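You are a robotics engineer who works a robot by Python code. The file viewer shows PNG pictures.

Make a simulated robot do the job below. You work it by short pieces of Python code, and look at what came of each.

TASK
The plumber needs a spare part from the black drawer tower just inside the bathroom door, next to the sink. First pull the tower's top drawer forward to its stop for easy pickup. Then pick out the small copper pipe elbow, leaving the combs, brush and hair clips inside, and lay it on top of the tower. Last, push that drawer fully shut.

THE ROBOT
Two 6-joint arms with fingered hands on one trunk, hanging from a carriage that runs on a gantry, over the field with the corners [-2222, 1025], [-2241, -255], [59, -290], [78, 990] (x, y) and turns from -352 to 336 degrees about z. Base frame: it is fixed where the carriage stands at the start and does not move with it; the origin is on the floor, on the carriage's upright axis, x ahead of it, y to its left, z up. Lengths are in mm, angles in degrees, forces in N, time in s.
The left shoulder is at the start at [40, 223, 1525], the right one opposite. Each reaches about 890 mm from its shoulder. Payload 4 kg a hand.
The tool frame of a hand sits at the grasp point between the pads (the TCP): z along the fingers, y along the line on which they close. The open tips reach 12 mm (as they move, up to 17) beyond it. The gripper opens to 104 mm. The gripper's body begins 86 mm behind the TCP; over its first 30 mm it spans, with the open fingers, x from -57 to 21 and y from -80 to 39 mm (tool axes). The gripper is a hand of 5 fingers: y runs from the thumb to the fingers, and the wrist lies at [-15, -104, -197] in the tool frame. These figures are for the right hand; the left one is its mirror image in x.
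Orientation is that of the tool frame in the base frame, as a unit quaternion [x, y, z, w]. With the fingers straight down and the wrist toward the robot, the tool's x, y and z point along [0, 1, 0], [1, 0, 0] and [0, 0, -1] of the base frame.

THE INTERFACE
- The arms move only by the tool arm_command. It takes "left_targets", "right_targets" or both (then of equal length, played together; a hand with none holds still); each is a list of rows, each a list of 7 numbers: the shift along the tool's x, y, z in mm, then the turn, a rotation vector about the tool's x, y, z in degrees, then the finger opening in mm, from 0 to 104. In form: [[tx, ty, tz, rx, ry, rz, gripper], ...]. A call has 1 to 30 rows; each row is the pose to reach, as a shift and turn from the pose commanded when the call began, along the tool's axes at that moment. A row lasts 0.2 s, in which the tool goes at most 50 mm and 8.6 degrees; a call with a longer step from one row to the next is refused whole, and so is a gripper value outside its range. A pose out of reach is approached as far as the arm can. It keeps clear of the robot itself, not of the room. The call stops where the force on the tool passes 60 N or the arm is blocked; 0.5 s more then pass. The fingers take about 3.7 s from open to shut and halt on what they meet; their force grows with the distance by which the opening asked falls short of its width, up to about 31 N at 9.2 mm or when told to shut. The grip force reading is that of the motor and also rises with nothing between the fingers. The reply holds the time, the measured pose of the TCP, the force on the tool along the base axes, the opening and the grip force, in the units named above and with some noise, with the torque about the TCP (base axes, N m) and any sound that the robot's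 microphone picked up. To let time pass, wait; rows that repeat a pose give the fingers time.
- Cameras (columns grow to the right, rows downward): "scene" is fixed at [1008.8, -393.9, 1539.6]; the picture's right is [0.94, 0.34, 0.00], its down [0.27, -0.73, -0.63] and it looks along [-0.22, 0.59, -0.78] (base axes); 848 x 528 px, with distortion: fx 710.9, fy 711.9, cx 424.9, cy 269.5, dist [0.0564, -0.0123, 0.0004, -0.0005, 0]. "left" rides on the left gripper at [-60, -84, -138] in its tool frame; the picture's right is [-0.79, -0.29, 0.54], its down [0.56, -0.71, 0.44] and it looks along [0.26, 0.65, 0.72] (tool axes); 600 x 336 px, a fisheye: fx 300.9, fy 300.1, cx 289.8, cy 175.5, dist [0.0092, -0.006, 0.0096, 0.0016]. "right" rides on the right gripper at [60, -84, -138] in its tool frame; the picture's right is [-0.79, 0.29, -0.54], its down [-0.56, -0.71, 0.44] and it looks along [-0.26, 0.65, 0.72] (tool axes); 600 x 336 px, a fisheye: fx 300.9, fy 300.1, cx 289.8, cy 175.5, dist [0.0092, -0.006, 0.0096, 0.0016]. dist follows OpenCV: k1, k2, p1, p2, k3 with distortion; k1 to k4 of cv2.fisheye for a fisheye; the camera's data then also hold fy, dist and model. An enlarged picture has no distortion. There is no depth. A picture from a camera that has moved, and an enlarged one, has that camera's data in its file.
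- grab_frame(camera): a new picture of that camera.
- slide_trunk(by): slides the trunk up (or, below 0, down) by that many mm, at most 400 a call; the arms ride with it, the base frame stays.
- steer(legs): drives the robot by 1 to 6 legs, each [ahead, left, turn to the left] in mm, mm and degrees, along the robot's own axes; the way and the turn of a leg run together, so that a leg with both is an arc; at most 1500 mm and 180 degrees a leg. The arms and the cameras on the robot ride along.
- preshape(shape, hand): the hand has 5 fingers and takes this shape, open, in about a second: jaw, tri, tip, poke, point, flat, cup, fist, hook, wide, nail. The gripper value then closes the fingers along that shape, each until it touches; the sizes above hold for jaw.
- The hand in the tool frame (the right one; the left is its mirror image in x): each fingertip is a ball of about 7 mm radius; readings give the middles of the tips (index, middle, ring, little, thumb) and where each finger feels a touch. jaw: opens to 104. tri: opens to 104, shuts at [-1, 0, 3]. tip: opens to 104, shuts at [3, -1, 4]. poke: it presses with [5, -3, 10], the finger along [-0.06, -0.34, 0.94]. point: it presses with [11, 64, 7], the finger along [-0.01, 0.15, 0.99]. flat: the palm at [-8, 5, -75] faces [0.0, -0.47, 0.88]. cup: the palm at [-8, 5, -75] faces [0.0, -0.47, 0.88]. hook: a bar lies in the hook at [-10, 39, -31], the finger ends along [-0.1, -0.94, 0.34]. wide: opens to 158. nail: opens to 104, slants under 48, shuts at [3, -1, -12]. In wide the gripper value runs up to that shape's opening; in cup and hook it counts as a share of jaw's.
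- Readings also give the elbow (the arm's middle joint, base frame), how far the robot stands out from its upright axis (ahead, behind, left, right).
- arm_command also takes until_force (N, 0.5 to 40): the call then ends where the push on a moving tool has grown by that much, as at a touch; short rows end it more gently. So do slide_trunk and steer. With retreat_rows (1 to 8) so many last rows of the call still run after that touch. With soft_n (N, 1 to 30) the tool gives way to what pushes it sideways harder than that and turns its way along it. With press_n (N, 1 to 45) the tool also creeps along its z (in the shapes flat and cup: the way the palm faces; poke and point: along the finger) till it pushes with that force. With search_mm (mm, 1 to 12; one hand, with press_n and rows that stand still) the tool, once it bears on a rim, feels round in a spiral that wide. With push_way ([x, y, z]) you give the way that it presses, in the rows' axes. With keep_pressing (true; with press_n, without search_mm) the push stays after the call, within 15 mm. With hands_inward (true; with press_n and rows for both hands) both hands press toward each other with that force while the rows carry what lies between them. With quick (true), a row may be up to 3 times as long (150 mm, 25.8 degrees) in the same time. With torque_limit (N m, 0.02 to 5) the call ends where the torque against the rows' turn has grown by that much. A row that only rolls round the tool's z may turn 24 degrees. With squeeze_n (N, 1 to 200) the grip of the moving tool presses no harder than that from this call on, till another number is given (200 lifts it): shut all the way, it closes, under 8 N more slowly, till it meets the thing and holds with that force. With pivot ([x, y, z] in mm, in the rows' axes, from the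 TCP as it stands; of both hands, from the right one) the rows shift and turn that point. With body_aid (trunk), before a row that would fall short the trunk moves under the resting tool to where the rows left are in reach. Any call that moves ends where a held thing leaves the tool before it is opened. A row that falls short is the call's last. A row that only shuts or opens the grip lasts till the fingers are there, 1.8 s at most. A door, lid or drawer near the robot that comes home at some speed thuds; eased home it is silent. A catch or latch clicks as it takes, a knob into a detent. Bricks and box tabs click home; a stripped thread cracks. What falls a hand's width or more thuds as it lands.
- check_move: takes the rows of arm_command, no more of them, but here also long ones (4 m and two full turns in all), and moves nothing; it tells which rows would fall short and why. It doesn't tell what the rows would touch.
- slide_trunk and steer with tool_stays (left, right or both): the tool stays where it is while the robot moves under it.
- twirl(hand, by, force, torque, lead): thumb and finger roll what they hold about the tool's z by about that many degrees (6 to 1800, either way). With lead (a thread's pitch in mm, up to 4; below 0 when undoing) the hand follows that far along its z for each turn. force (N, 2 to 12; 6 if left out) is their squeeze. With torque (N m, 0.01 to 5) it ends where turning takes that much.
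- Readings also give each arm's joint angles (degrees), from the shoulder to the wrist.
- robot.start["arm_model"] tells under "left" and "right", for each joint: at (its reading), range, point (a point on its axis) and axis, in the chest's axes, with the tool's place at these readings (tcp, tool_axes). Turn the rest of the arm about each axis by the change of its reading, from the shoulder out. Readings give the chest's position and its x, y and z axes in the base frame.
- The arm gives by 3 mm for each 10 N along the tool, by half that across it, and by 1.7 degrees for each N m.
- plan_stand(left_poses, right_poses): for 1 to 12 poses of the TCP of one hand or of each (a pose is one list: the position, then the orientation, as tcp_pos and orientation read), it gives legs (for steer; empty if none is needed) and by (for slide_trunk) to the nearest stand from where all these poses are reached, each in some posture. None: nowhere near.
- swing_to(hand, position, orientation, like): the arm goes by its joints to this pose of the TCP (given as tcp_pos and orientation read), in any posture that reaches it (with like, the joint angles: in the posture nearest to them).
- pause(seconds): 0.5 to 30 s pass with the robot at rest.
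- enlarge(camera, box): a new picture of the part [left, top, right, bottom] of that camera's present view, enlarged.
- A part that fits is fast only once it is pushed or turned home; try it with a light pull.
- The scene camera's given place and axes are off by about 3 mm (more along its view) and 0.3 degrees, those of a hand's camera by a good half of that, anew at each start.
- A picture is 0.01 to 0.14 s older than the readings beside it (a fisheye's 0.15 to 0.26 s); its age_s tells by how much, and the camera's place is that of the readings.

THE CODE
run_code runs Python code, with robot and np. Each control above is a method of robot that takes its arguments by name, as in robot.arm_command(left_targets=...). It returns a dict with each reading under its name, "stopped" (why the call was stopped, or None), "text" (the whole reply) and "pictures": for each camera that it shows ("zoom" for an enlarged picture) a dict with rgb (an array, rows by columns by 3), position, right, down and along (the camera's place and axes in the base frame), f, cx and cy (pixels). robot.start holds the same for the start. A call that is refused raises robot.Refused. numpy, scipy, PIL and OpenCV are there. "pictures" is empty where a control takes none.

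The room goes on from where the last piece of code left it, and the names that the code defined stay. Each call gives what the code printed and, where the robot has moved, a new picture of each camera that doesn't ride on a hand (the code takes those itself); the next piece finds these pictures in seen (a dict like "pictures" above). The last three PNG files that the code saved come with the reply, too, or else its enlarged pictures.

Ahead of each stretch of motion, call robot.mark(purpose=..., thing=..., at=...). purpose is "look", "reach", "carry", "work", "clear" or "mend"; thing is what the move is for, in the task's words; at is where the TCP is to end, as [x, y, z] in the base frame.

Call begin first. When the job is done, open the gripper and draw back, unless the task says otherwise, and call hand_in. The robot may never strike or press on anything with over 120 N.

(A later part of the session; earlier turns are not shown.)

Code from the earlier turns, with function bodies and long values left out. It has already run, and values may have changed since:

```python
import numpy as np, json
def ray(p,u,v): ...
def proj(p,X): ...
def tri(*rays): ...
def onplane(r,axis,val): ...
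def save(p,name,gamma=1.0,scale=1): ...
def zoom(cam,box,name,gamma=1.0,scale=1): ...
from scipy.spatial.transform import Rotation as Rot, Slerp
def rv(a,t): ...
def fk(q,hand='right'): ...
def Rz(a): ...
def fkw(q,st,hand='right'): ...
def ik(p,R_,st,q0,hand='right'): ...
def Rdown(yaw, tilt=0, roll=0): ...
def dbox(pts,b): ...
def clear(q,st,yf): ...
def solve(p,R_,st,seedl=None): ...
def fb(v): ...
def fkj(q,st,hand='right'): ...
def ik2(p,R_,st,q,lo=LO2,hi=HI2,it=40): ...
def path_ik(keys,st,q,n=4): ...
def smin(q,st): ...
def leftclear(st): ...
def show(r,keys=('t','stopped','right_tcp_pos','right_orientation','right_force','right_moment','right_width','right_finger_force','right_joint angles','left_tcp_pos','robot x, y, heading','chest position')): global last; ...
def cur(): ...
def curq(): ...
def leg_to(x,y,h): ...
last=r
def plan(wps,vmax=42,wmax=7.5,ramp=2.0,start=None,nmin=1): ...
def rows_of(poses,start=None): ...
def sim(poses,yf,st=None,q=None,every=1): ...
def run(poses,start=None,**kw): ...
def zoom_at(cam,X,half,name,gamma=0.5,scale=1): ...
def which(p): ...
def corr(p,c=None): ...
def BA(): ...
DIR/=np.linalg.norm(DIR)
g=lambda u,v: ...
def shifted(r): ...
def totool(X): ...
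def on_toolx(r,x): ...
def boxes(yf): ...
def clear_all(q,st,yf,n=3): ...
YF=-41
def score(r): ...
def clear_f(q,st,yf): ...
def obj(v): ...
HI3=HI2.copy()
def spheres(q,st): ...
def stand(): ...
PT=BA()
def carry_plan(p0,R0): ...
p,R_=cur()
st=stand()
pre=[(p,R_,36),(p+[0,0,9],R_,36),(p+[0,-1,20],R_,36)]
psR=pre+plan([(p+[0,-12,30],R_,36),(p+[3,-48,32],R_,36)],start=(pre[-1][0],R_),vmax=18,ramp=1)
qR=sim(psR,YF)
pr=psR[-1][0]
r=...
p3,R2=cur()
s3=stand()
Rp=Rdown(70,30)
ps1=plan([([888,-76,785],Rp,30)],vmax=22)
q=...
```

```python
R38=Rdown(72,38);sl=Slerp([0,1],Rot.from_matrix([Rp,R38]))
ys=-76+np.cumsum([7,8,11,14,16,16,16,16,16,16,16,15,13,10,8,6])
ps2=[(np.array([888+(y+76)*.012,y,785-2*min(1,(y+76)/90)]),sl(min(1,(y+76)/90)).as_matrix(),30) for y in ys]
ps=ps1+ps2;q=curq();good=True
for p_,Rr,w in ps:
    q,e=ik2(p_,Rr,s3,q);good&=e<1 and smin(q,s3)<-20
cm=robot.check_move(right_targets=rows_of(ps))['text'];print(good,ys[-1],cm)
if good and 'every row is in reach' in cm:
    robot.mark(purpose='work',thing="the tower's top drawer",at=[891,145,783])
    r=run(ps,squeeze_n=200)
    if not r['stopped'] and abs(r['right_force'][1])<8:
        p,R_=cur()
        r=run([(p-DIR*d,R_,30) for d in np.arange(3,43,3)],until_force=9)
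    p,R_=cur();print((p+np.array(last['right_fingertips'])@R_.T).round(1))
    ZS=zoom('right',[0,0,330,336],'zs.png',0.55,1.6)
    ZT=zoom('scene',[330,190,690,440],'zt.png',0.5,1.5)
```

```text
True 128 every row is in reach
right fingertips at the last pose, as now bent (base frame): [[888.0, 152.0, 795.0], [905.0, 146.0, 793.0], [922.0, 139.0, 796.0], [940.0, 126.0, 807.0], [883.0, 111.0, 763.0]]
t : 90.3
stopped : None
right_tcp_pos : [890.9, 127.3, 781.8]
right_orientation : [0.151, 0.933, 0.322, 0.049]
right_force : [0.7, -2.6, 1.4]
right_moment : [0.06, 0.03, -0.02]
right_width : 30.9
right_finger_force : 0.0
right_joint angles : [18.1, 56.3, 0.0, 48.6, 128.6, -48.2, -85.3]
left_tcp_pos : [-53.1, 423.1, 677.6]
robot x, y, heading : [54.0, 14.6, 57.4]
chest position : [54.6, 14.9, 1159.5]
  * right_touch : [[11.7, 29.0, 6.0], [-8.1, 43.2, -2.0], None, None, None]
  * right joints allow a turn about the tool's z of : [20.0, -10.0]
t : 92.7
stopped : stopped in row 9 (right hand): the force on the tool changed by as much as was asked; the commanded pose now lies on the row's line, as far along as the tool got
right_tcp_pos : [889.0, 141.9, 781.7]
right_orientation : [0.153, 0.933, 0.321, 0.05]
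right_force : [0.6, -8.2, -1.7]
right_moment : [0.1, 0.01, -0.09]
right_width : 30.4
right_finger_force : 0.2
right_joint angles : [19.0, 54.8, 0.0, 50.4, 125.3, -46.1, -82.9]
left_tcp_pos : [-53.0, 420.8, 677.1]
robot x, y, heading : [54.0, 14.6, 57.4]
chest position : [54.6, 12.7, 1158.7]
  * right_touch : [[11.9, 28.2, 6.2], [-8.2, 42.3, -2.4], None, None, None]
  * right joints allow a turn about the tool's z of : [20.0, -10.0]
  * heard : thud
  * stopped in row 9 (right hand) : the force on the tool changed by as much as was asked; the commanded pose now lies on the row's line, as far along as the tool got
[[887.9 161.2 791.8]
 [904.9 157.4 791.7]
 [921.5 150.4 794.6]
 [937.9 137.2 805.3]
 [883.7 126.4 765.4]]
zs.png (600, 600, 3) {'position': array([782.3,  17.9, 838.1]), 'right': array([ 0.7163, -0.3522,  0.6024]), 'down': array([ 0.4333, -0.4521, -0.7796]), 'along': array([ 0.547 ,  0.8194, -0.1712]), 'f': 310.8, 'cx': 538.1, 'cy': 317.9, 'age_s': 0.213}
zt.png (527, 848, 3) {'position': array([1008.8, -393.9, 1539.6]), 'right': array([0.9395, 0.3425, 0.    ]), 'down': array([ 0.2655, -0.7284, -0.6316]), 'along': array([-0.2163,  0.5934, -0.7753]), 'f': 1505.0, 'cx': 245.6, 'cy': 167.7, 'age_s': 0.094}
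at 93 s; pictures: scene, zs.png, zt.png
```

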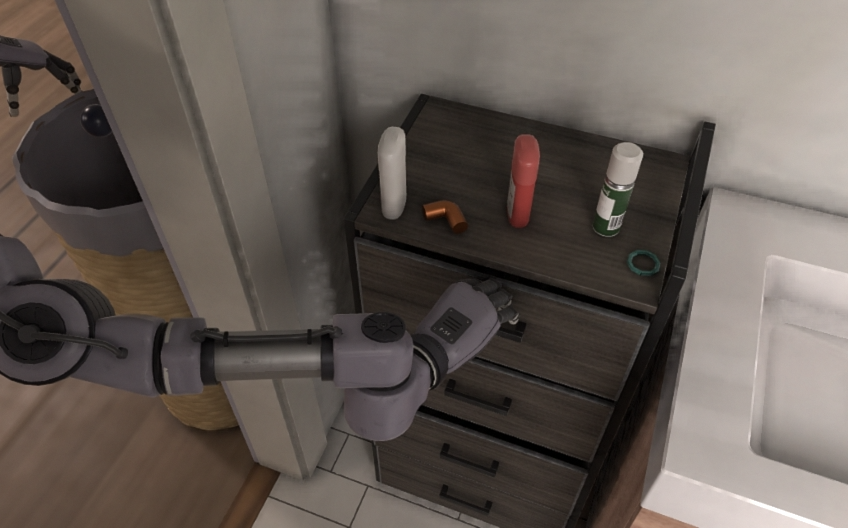

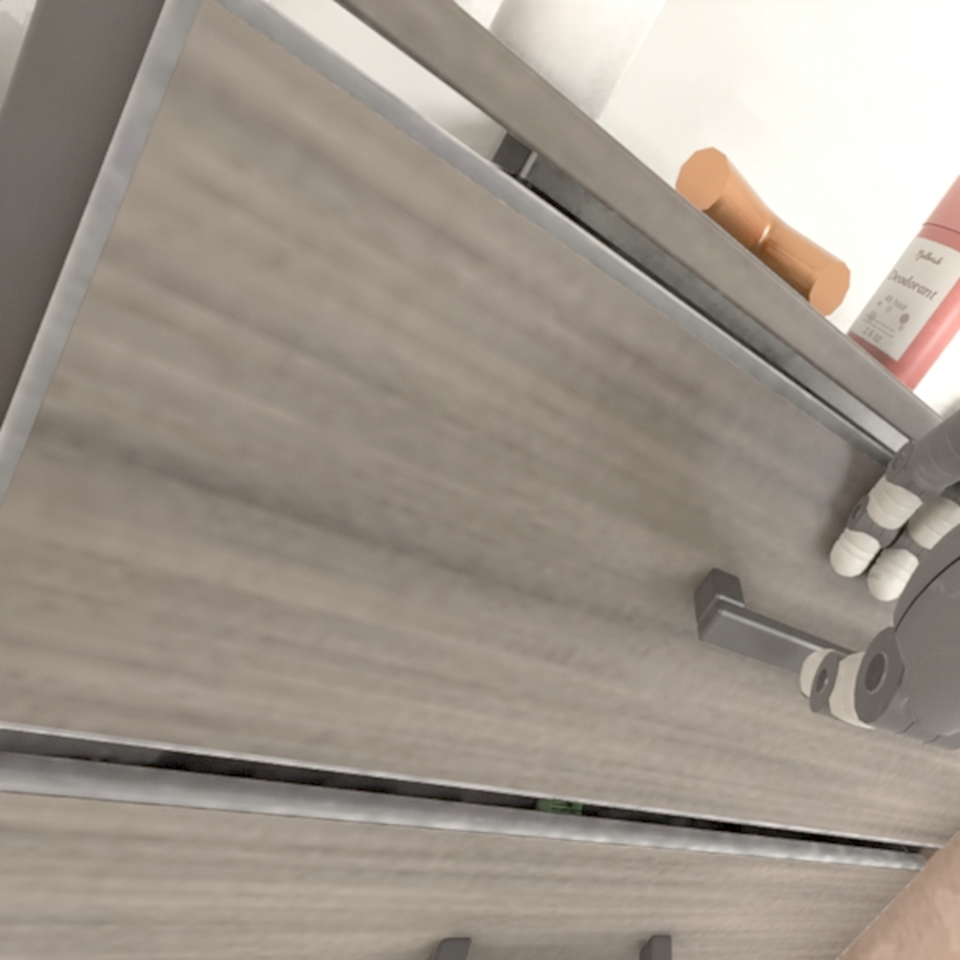

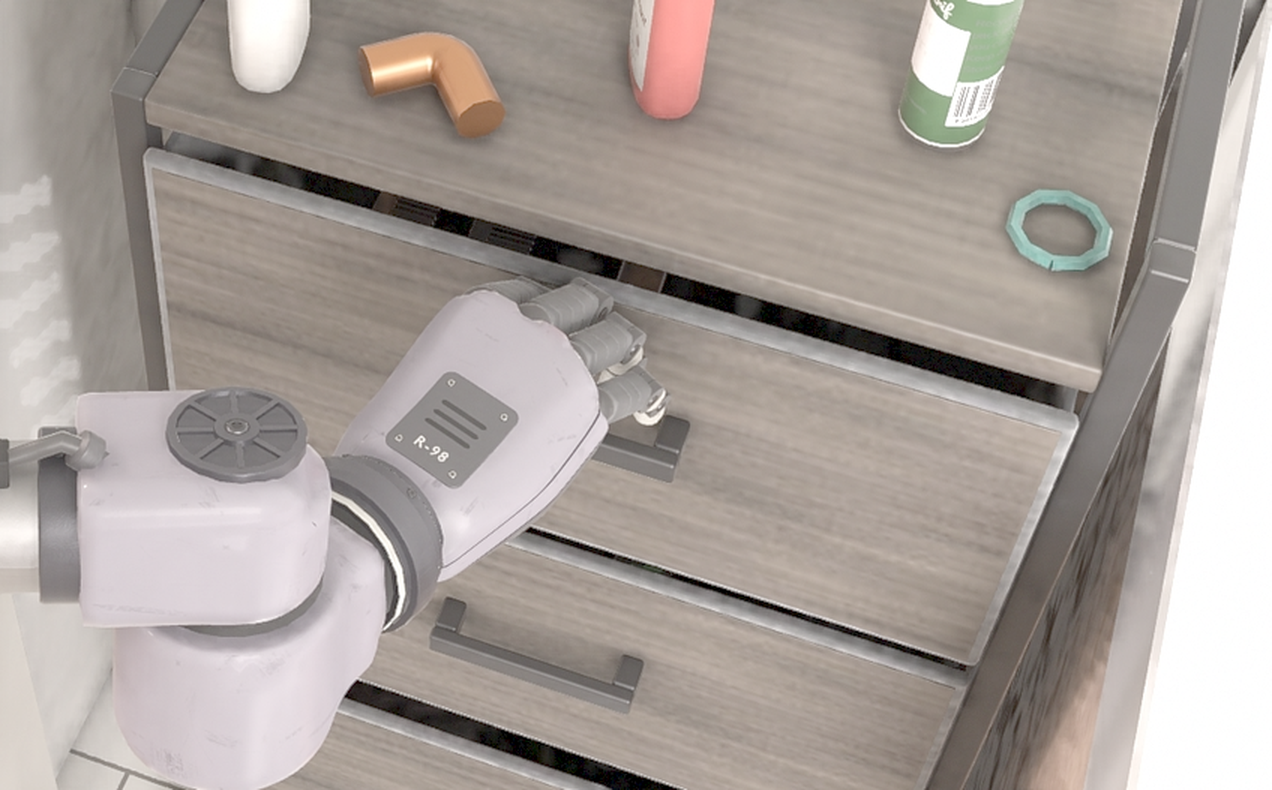

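```python
Tc=corr(ZT);t=lambda u,v:ray(Tc,u/1.5,v/1.5)
tl=onplane(t(145,158),2,829.8);tr=onplane(t(1077,424),2,826.5)
print('top drawer TL',tl,'TR',tr,'BR',onplane(t(971,666),2,646))
print('handle R bottom',onplane(t(671,482),2,750.3),'drawer 2 handle L',onplane(t(431,651),2,PT['h2FBL'][2]),PT['h2FBL'])
p,R_=cur();s3=stand()
ps=plan([(p+[-1,-45,0],R_,34),(p+[-25,-165,12],Rdown(66,28),104)],vmax=20)
ps.append(ps[-1])
sim(ps,172,every=3)
cm=robot.check_move(right_targets=rows_of(ps))['text'];print(cm)
if tl[1]>170 and 'every row is in reach' in cm:
    robot.mark(purpose='clear',thing="the tower's top drawer",at=ps[-1][0].round().tolist())
    r=run(ps)
ZU=zoom('scene',[300,80,740,528],'zu.png',0.55,1.7)
ZV=zoom('right',[0,0,600,336],'zv.png',0.55,1.6)
Uc=corr(zoom('scene',[330,190,690,440],'zt.png',0.5,1.5))
```

```text
top drawer TL [707.  173.4 829.8] TR [1099.3  170.8  826.5] BR [1096.8  164.4  646. ]
handle R bottom [952.9 143.6 750.3] drawer 2 handle L [850.6 146.4 542.1] [851.2 148.9 542.1]
0 [889. 134. 782.] [ 18.  56.  50. 127. -47. -84.] 0 (14, 'dF', 'knuckle') -60
3 [887.  77. 782.] [ 11.  61.  49. 139. -49. -90.] 0 (70, 'dF', 'knuckle') -57
6 [877.  20. 787.] [ -6.  71.  54. 155. -45. -92.] 0 (124, 'dF', 'knuckle') -52
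7 [872.   1. 790.] [-13.  75.  57. 162. -42. -95.] 9 (144, 'dF', 'knuckle') -45
8 [866. -16. 792.] [-19.  79.  57. 162. -42. -96.] 36 (170, 'dF', 'knuckle') -38
9 [864. -23. 794.] [-21.  80.  57. 162. -42. -96.] 45 (181, 'dF', 'knuckle') -36
10 [864. -23. 794.] [-21.  80.  57. 162. -42. -96.] 45 (181, 'dF', 'knuckle') -36
right hand would fall short: row 9, 10, 11 (row 9: joint 4 at its end (1 is at the shoulder); short by 13.0 mm and 2.0 degrees; another posture of the arm reaches the last pose; with body_aid the robot looks for a place from which the rows are in reach)
right fingertips at the last pose, as now bent (base frame): [[867.0, 2.0, 800.0], [883.0, -4.0, 800.0], [899.0, -13.0, 804.0], [915.0, -25.0, 815.0], [858.0, -37.0, 780.0]]
zu.png (527, 848, 3) {'position': array([1008.8, -393.9, 1539.6]), 'right': array([0.9395, 0.3425, 0.    ]), 'down': array([ 0.2655, -0.7284, -0.6316]), 'along': array([-0.2163,  0.5934, -0.7753]), 'f': 842.8, 'cx': 334.4, 'cy': 223.2, 'age_s': 0.094}
zv.png (600, 600, 3) {'position': array([782.3,  17.9, 838.1]), 'right': array([ 0.7163, -0.3522,  0.6024]), 'down': array([ 0.4333, -0.4521, -0.7796]), 'along': array([ 0.547 ,  0.8194, -0.1712]), 'f': 139.9, 'cx': 299.8, 'cy': 299.8, 'age_s': 0.213}
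zt.png (527, 848, 3) {'position': array([1008.8, -393.9, 1539.6]), 'right': array([0.9395, 0.3425, 0.    ]), 'down': array([ 0.2655, -0.7284, -0.6316]), 'along': array([-0.2163,  0.5934, -0.7753]), 'f': 1505.0, 'cx': 245.6, 'cy': 167.7, 'age_s': 0.094}
at 93 s; pictures: scene, zu.png, zv.png, zt.png
```

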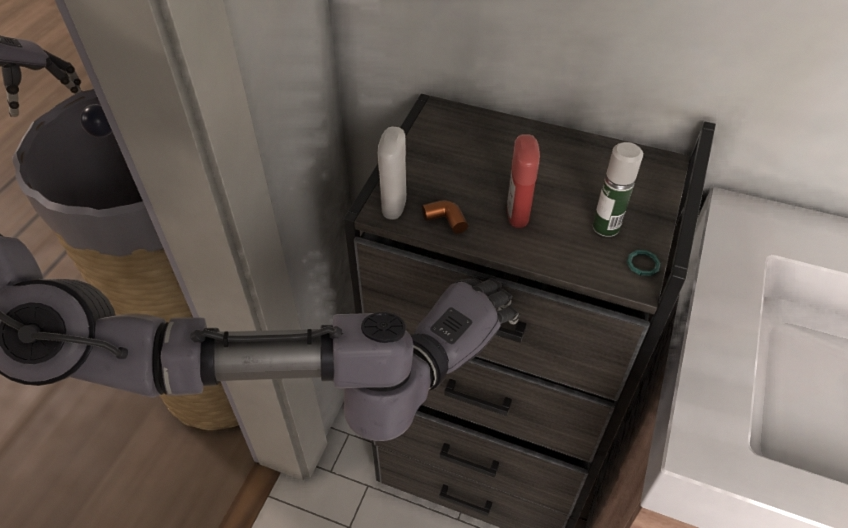

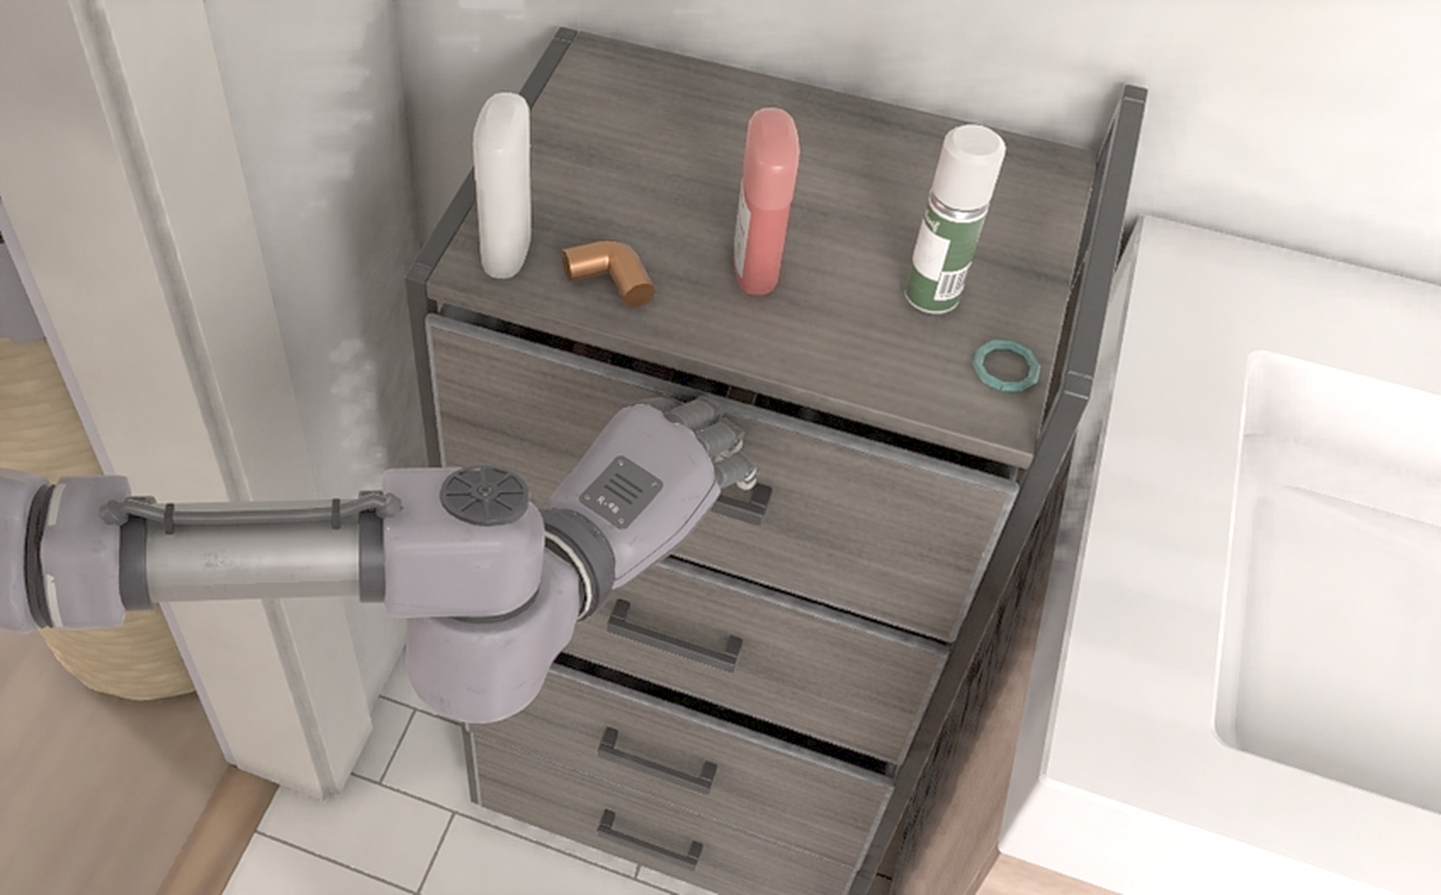

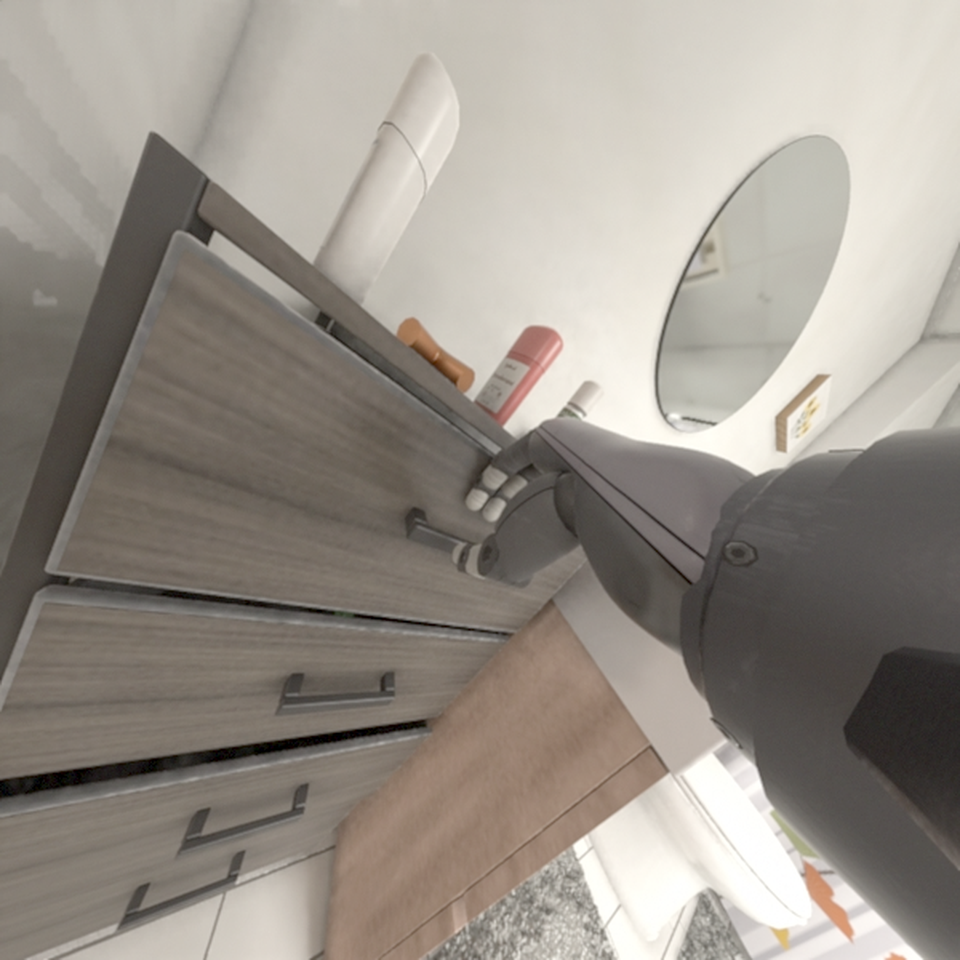

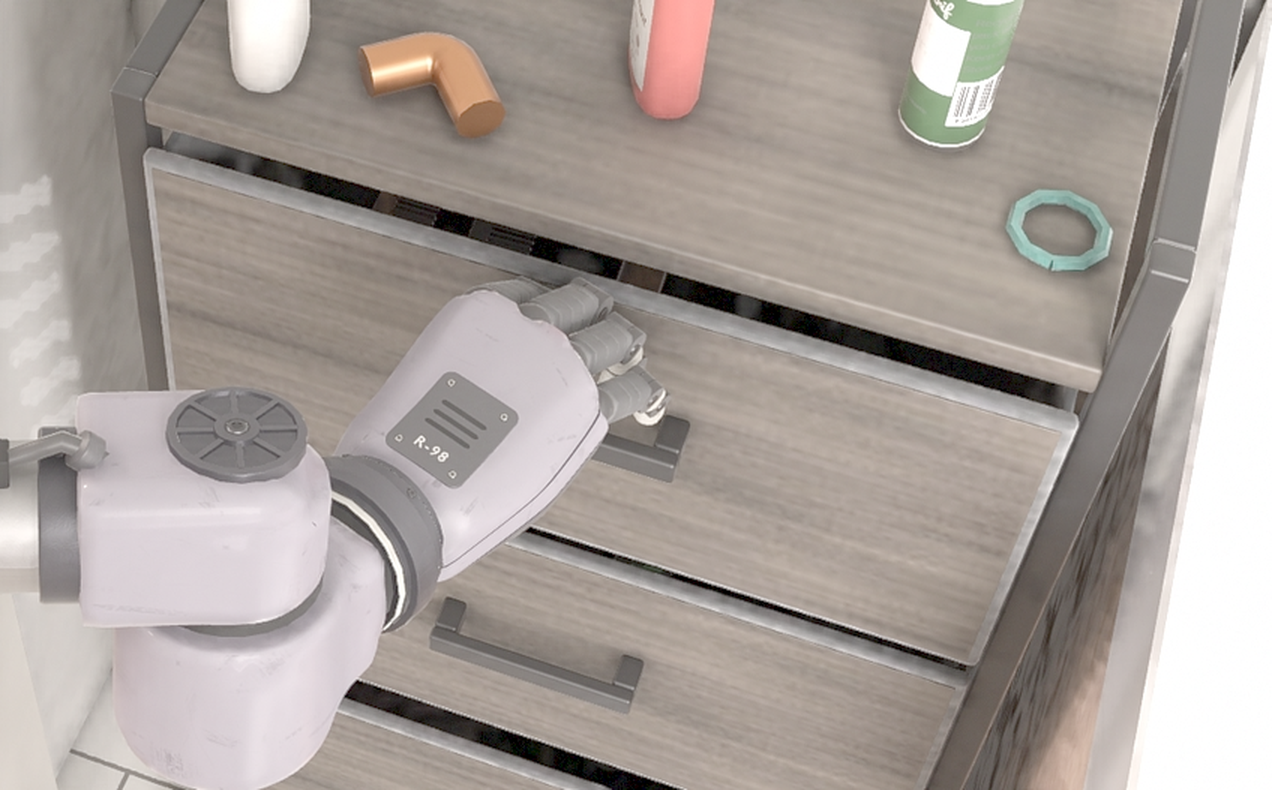

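```python
ps=plan([(p+[0,-45,0],R_,34),([892,-45,788],Rdown(71,26),104)],vmax=20)
ps.append(ps[-1])
sim(ps,172,every=3)
cm=robot.check_move(right_targets=rows_of(ps))['text'];print(cm)
if 'every row is in reach' in cm:
    robot.mark(purpose='clear',thing="the tower's top drawer",at=ps[-1][0].round().tolist())
    r=run(ps)
ZV=zoom('right',[0,0,400,336],'zv.png',0.55,1.6)
Uc=corr(zoom('scene',[330,190,690,440],'zt.png',0.5,1.5))
```

```text
0 [889. 134. 782.] [ 18.  56.  50. 127. -47. -84.] 0 (13, 'dF', 'knuckle') -60
3 [889.  78. 782.] [ 12.  61.  47. 138. -51. -90.] 0 (70, 'dF', 'knuckle') -55
6 [890.  19. 784.] [  7.  66.  45. 143. -54. -91.] 0 (125, 'dF', 'knuckle') -48
9 [892. -37. 787.] [  2.  71.  43. 143. -57. -88.] 0 (176, 'dF', 'knuckle') -40
11 [892. -45. 788.] [  1.  72.  43. 142. -57. -88.] 0 (180, 'wallL', 'upper') -39
every row is in reach
right fingertips at the last pose, as now bent (base frame): [[894.0, -19.0, 794.0], [910.0, -24.0, 794.0], [927.0, -31.0, 797.0], [944.0, -41.0, 809.0], [888.0, -59.0, 775.0]]
t : 95.5
stopped : None
right_tcp_pos : [895.3, -41.7, 788.4]
right_orientation : [0.154, 0.962, 0.223, 0.038]
right_force : [0.7, -0.4, 0.8]
right_moment : [0.0, 0.03, 0.01]
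right_width : 95.4
right_finger_force : 0.1
right_joint angles : [4.7, 70.3, 0.0, 40.9, 138.7, -59.1, -87.9]
left_tcp_pos : [-52.7, 421.9, 678.8]
robot x, y, heading : [54.0, 14.6, 57.4]
chest position : [55.5, 15.9, 1159.4]
  * right joints allow a turn about the tool's z of : [20.0, 0.0]
zv.png (600, 600, 3) {'position': array([ 793.5, -150.7,  874.7]), 'right': array([ 0.7524, -0.2275,  0.6182]), 'down': array([ 0.3934, -0.5975, -0.6987]), 'along': array([ 0.5284,  0.7689, -0.3601]), 'f': 282.9, 'cx': 476.6, 'cy': 316.3, 'age_s': 0.192}
zt.png (527, 848, 3) {'position': array([1008.8, -393.9, 1539.6]), 'right': array([0.9395, 0.3425, 0.    ]), 'down': array([ 0.2655, -0.7284, -0.6316]), 'along': array([-0.2163,  0.5934, -0.7753]), 'f': 1505.0, 'cx': 245.6, 'cy': 167.7, 'age_s': 0.12}
at 97 s; pictures: scene, zv.png, zt.png
```

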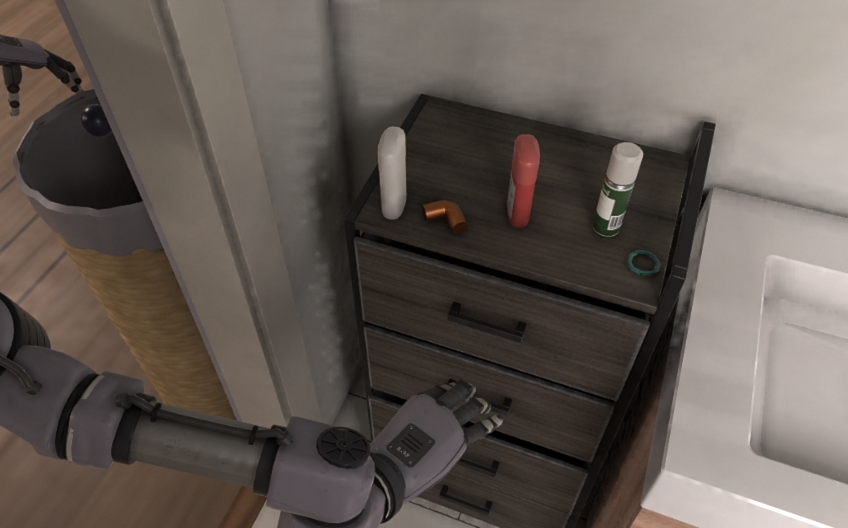

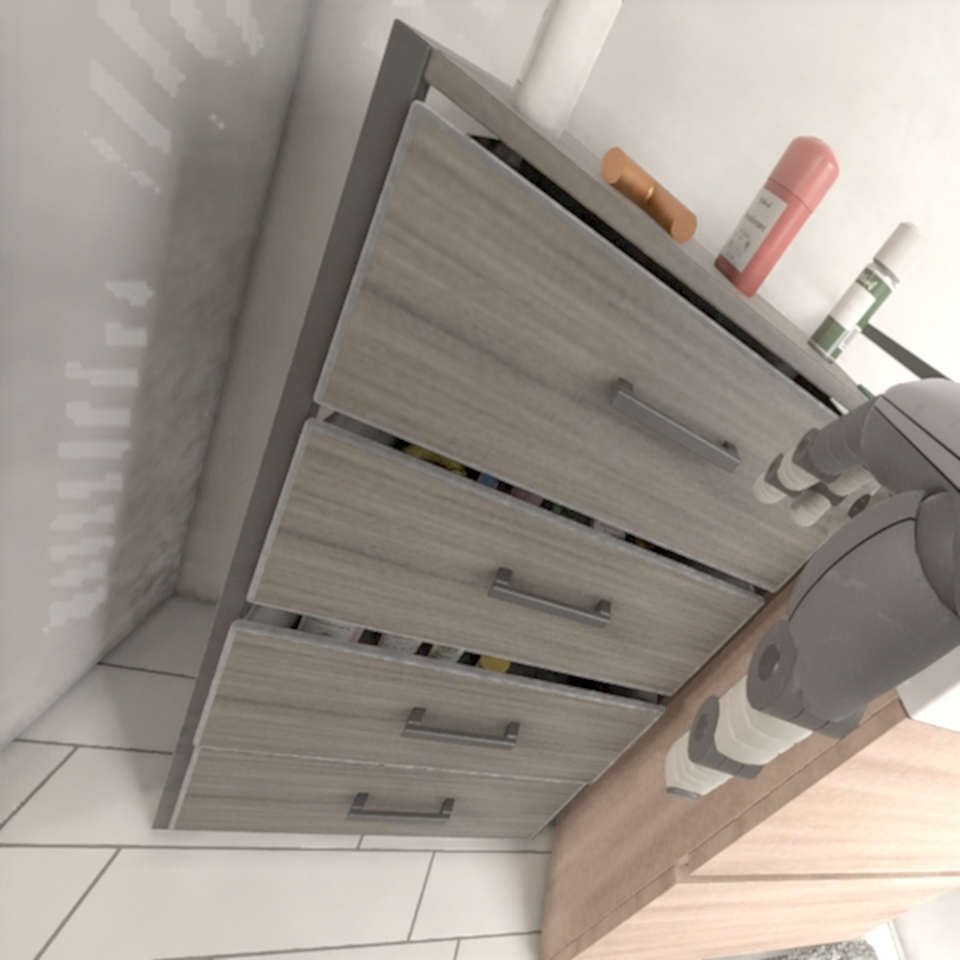

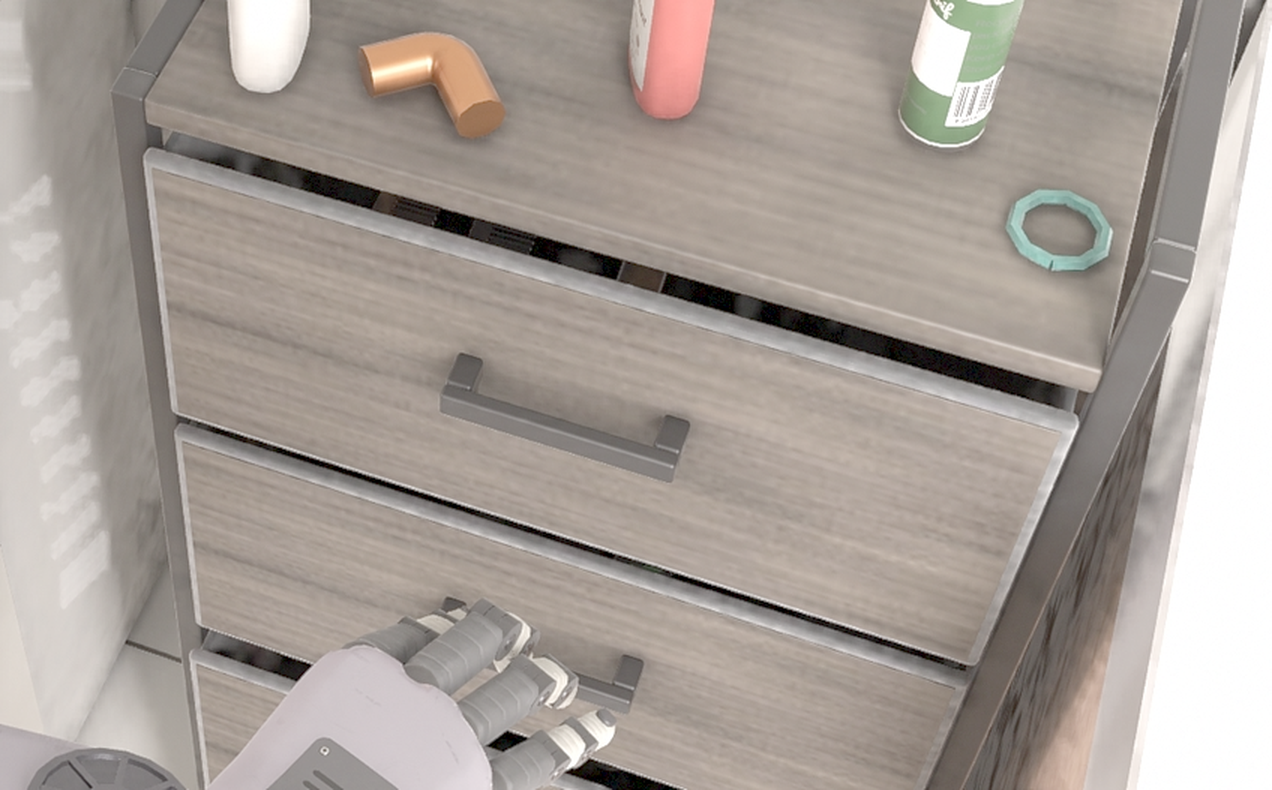

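Request:
hand_in()

```text
Handed in.
```

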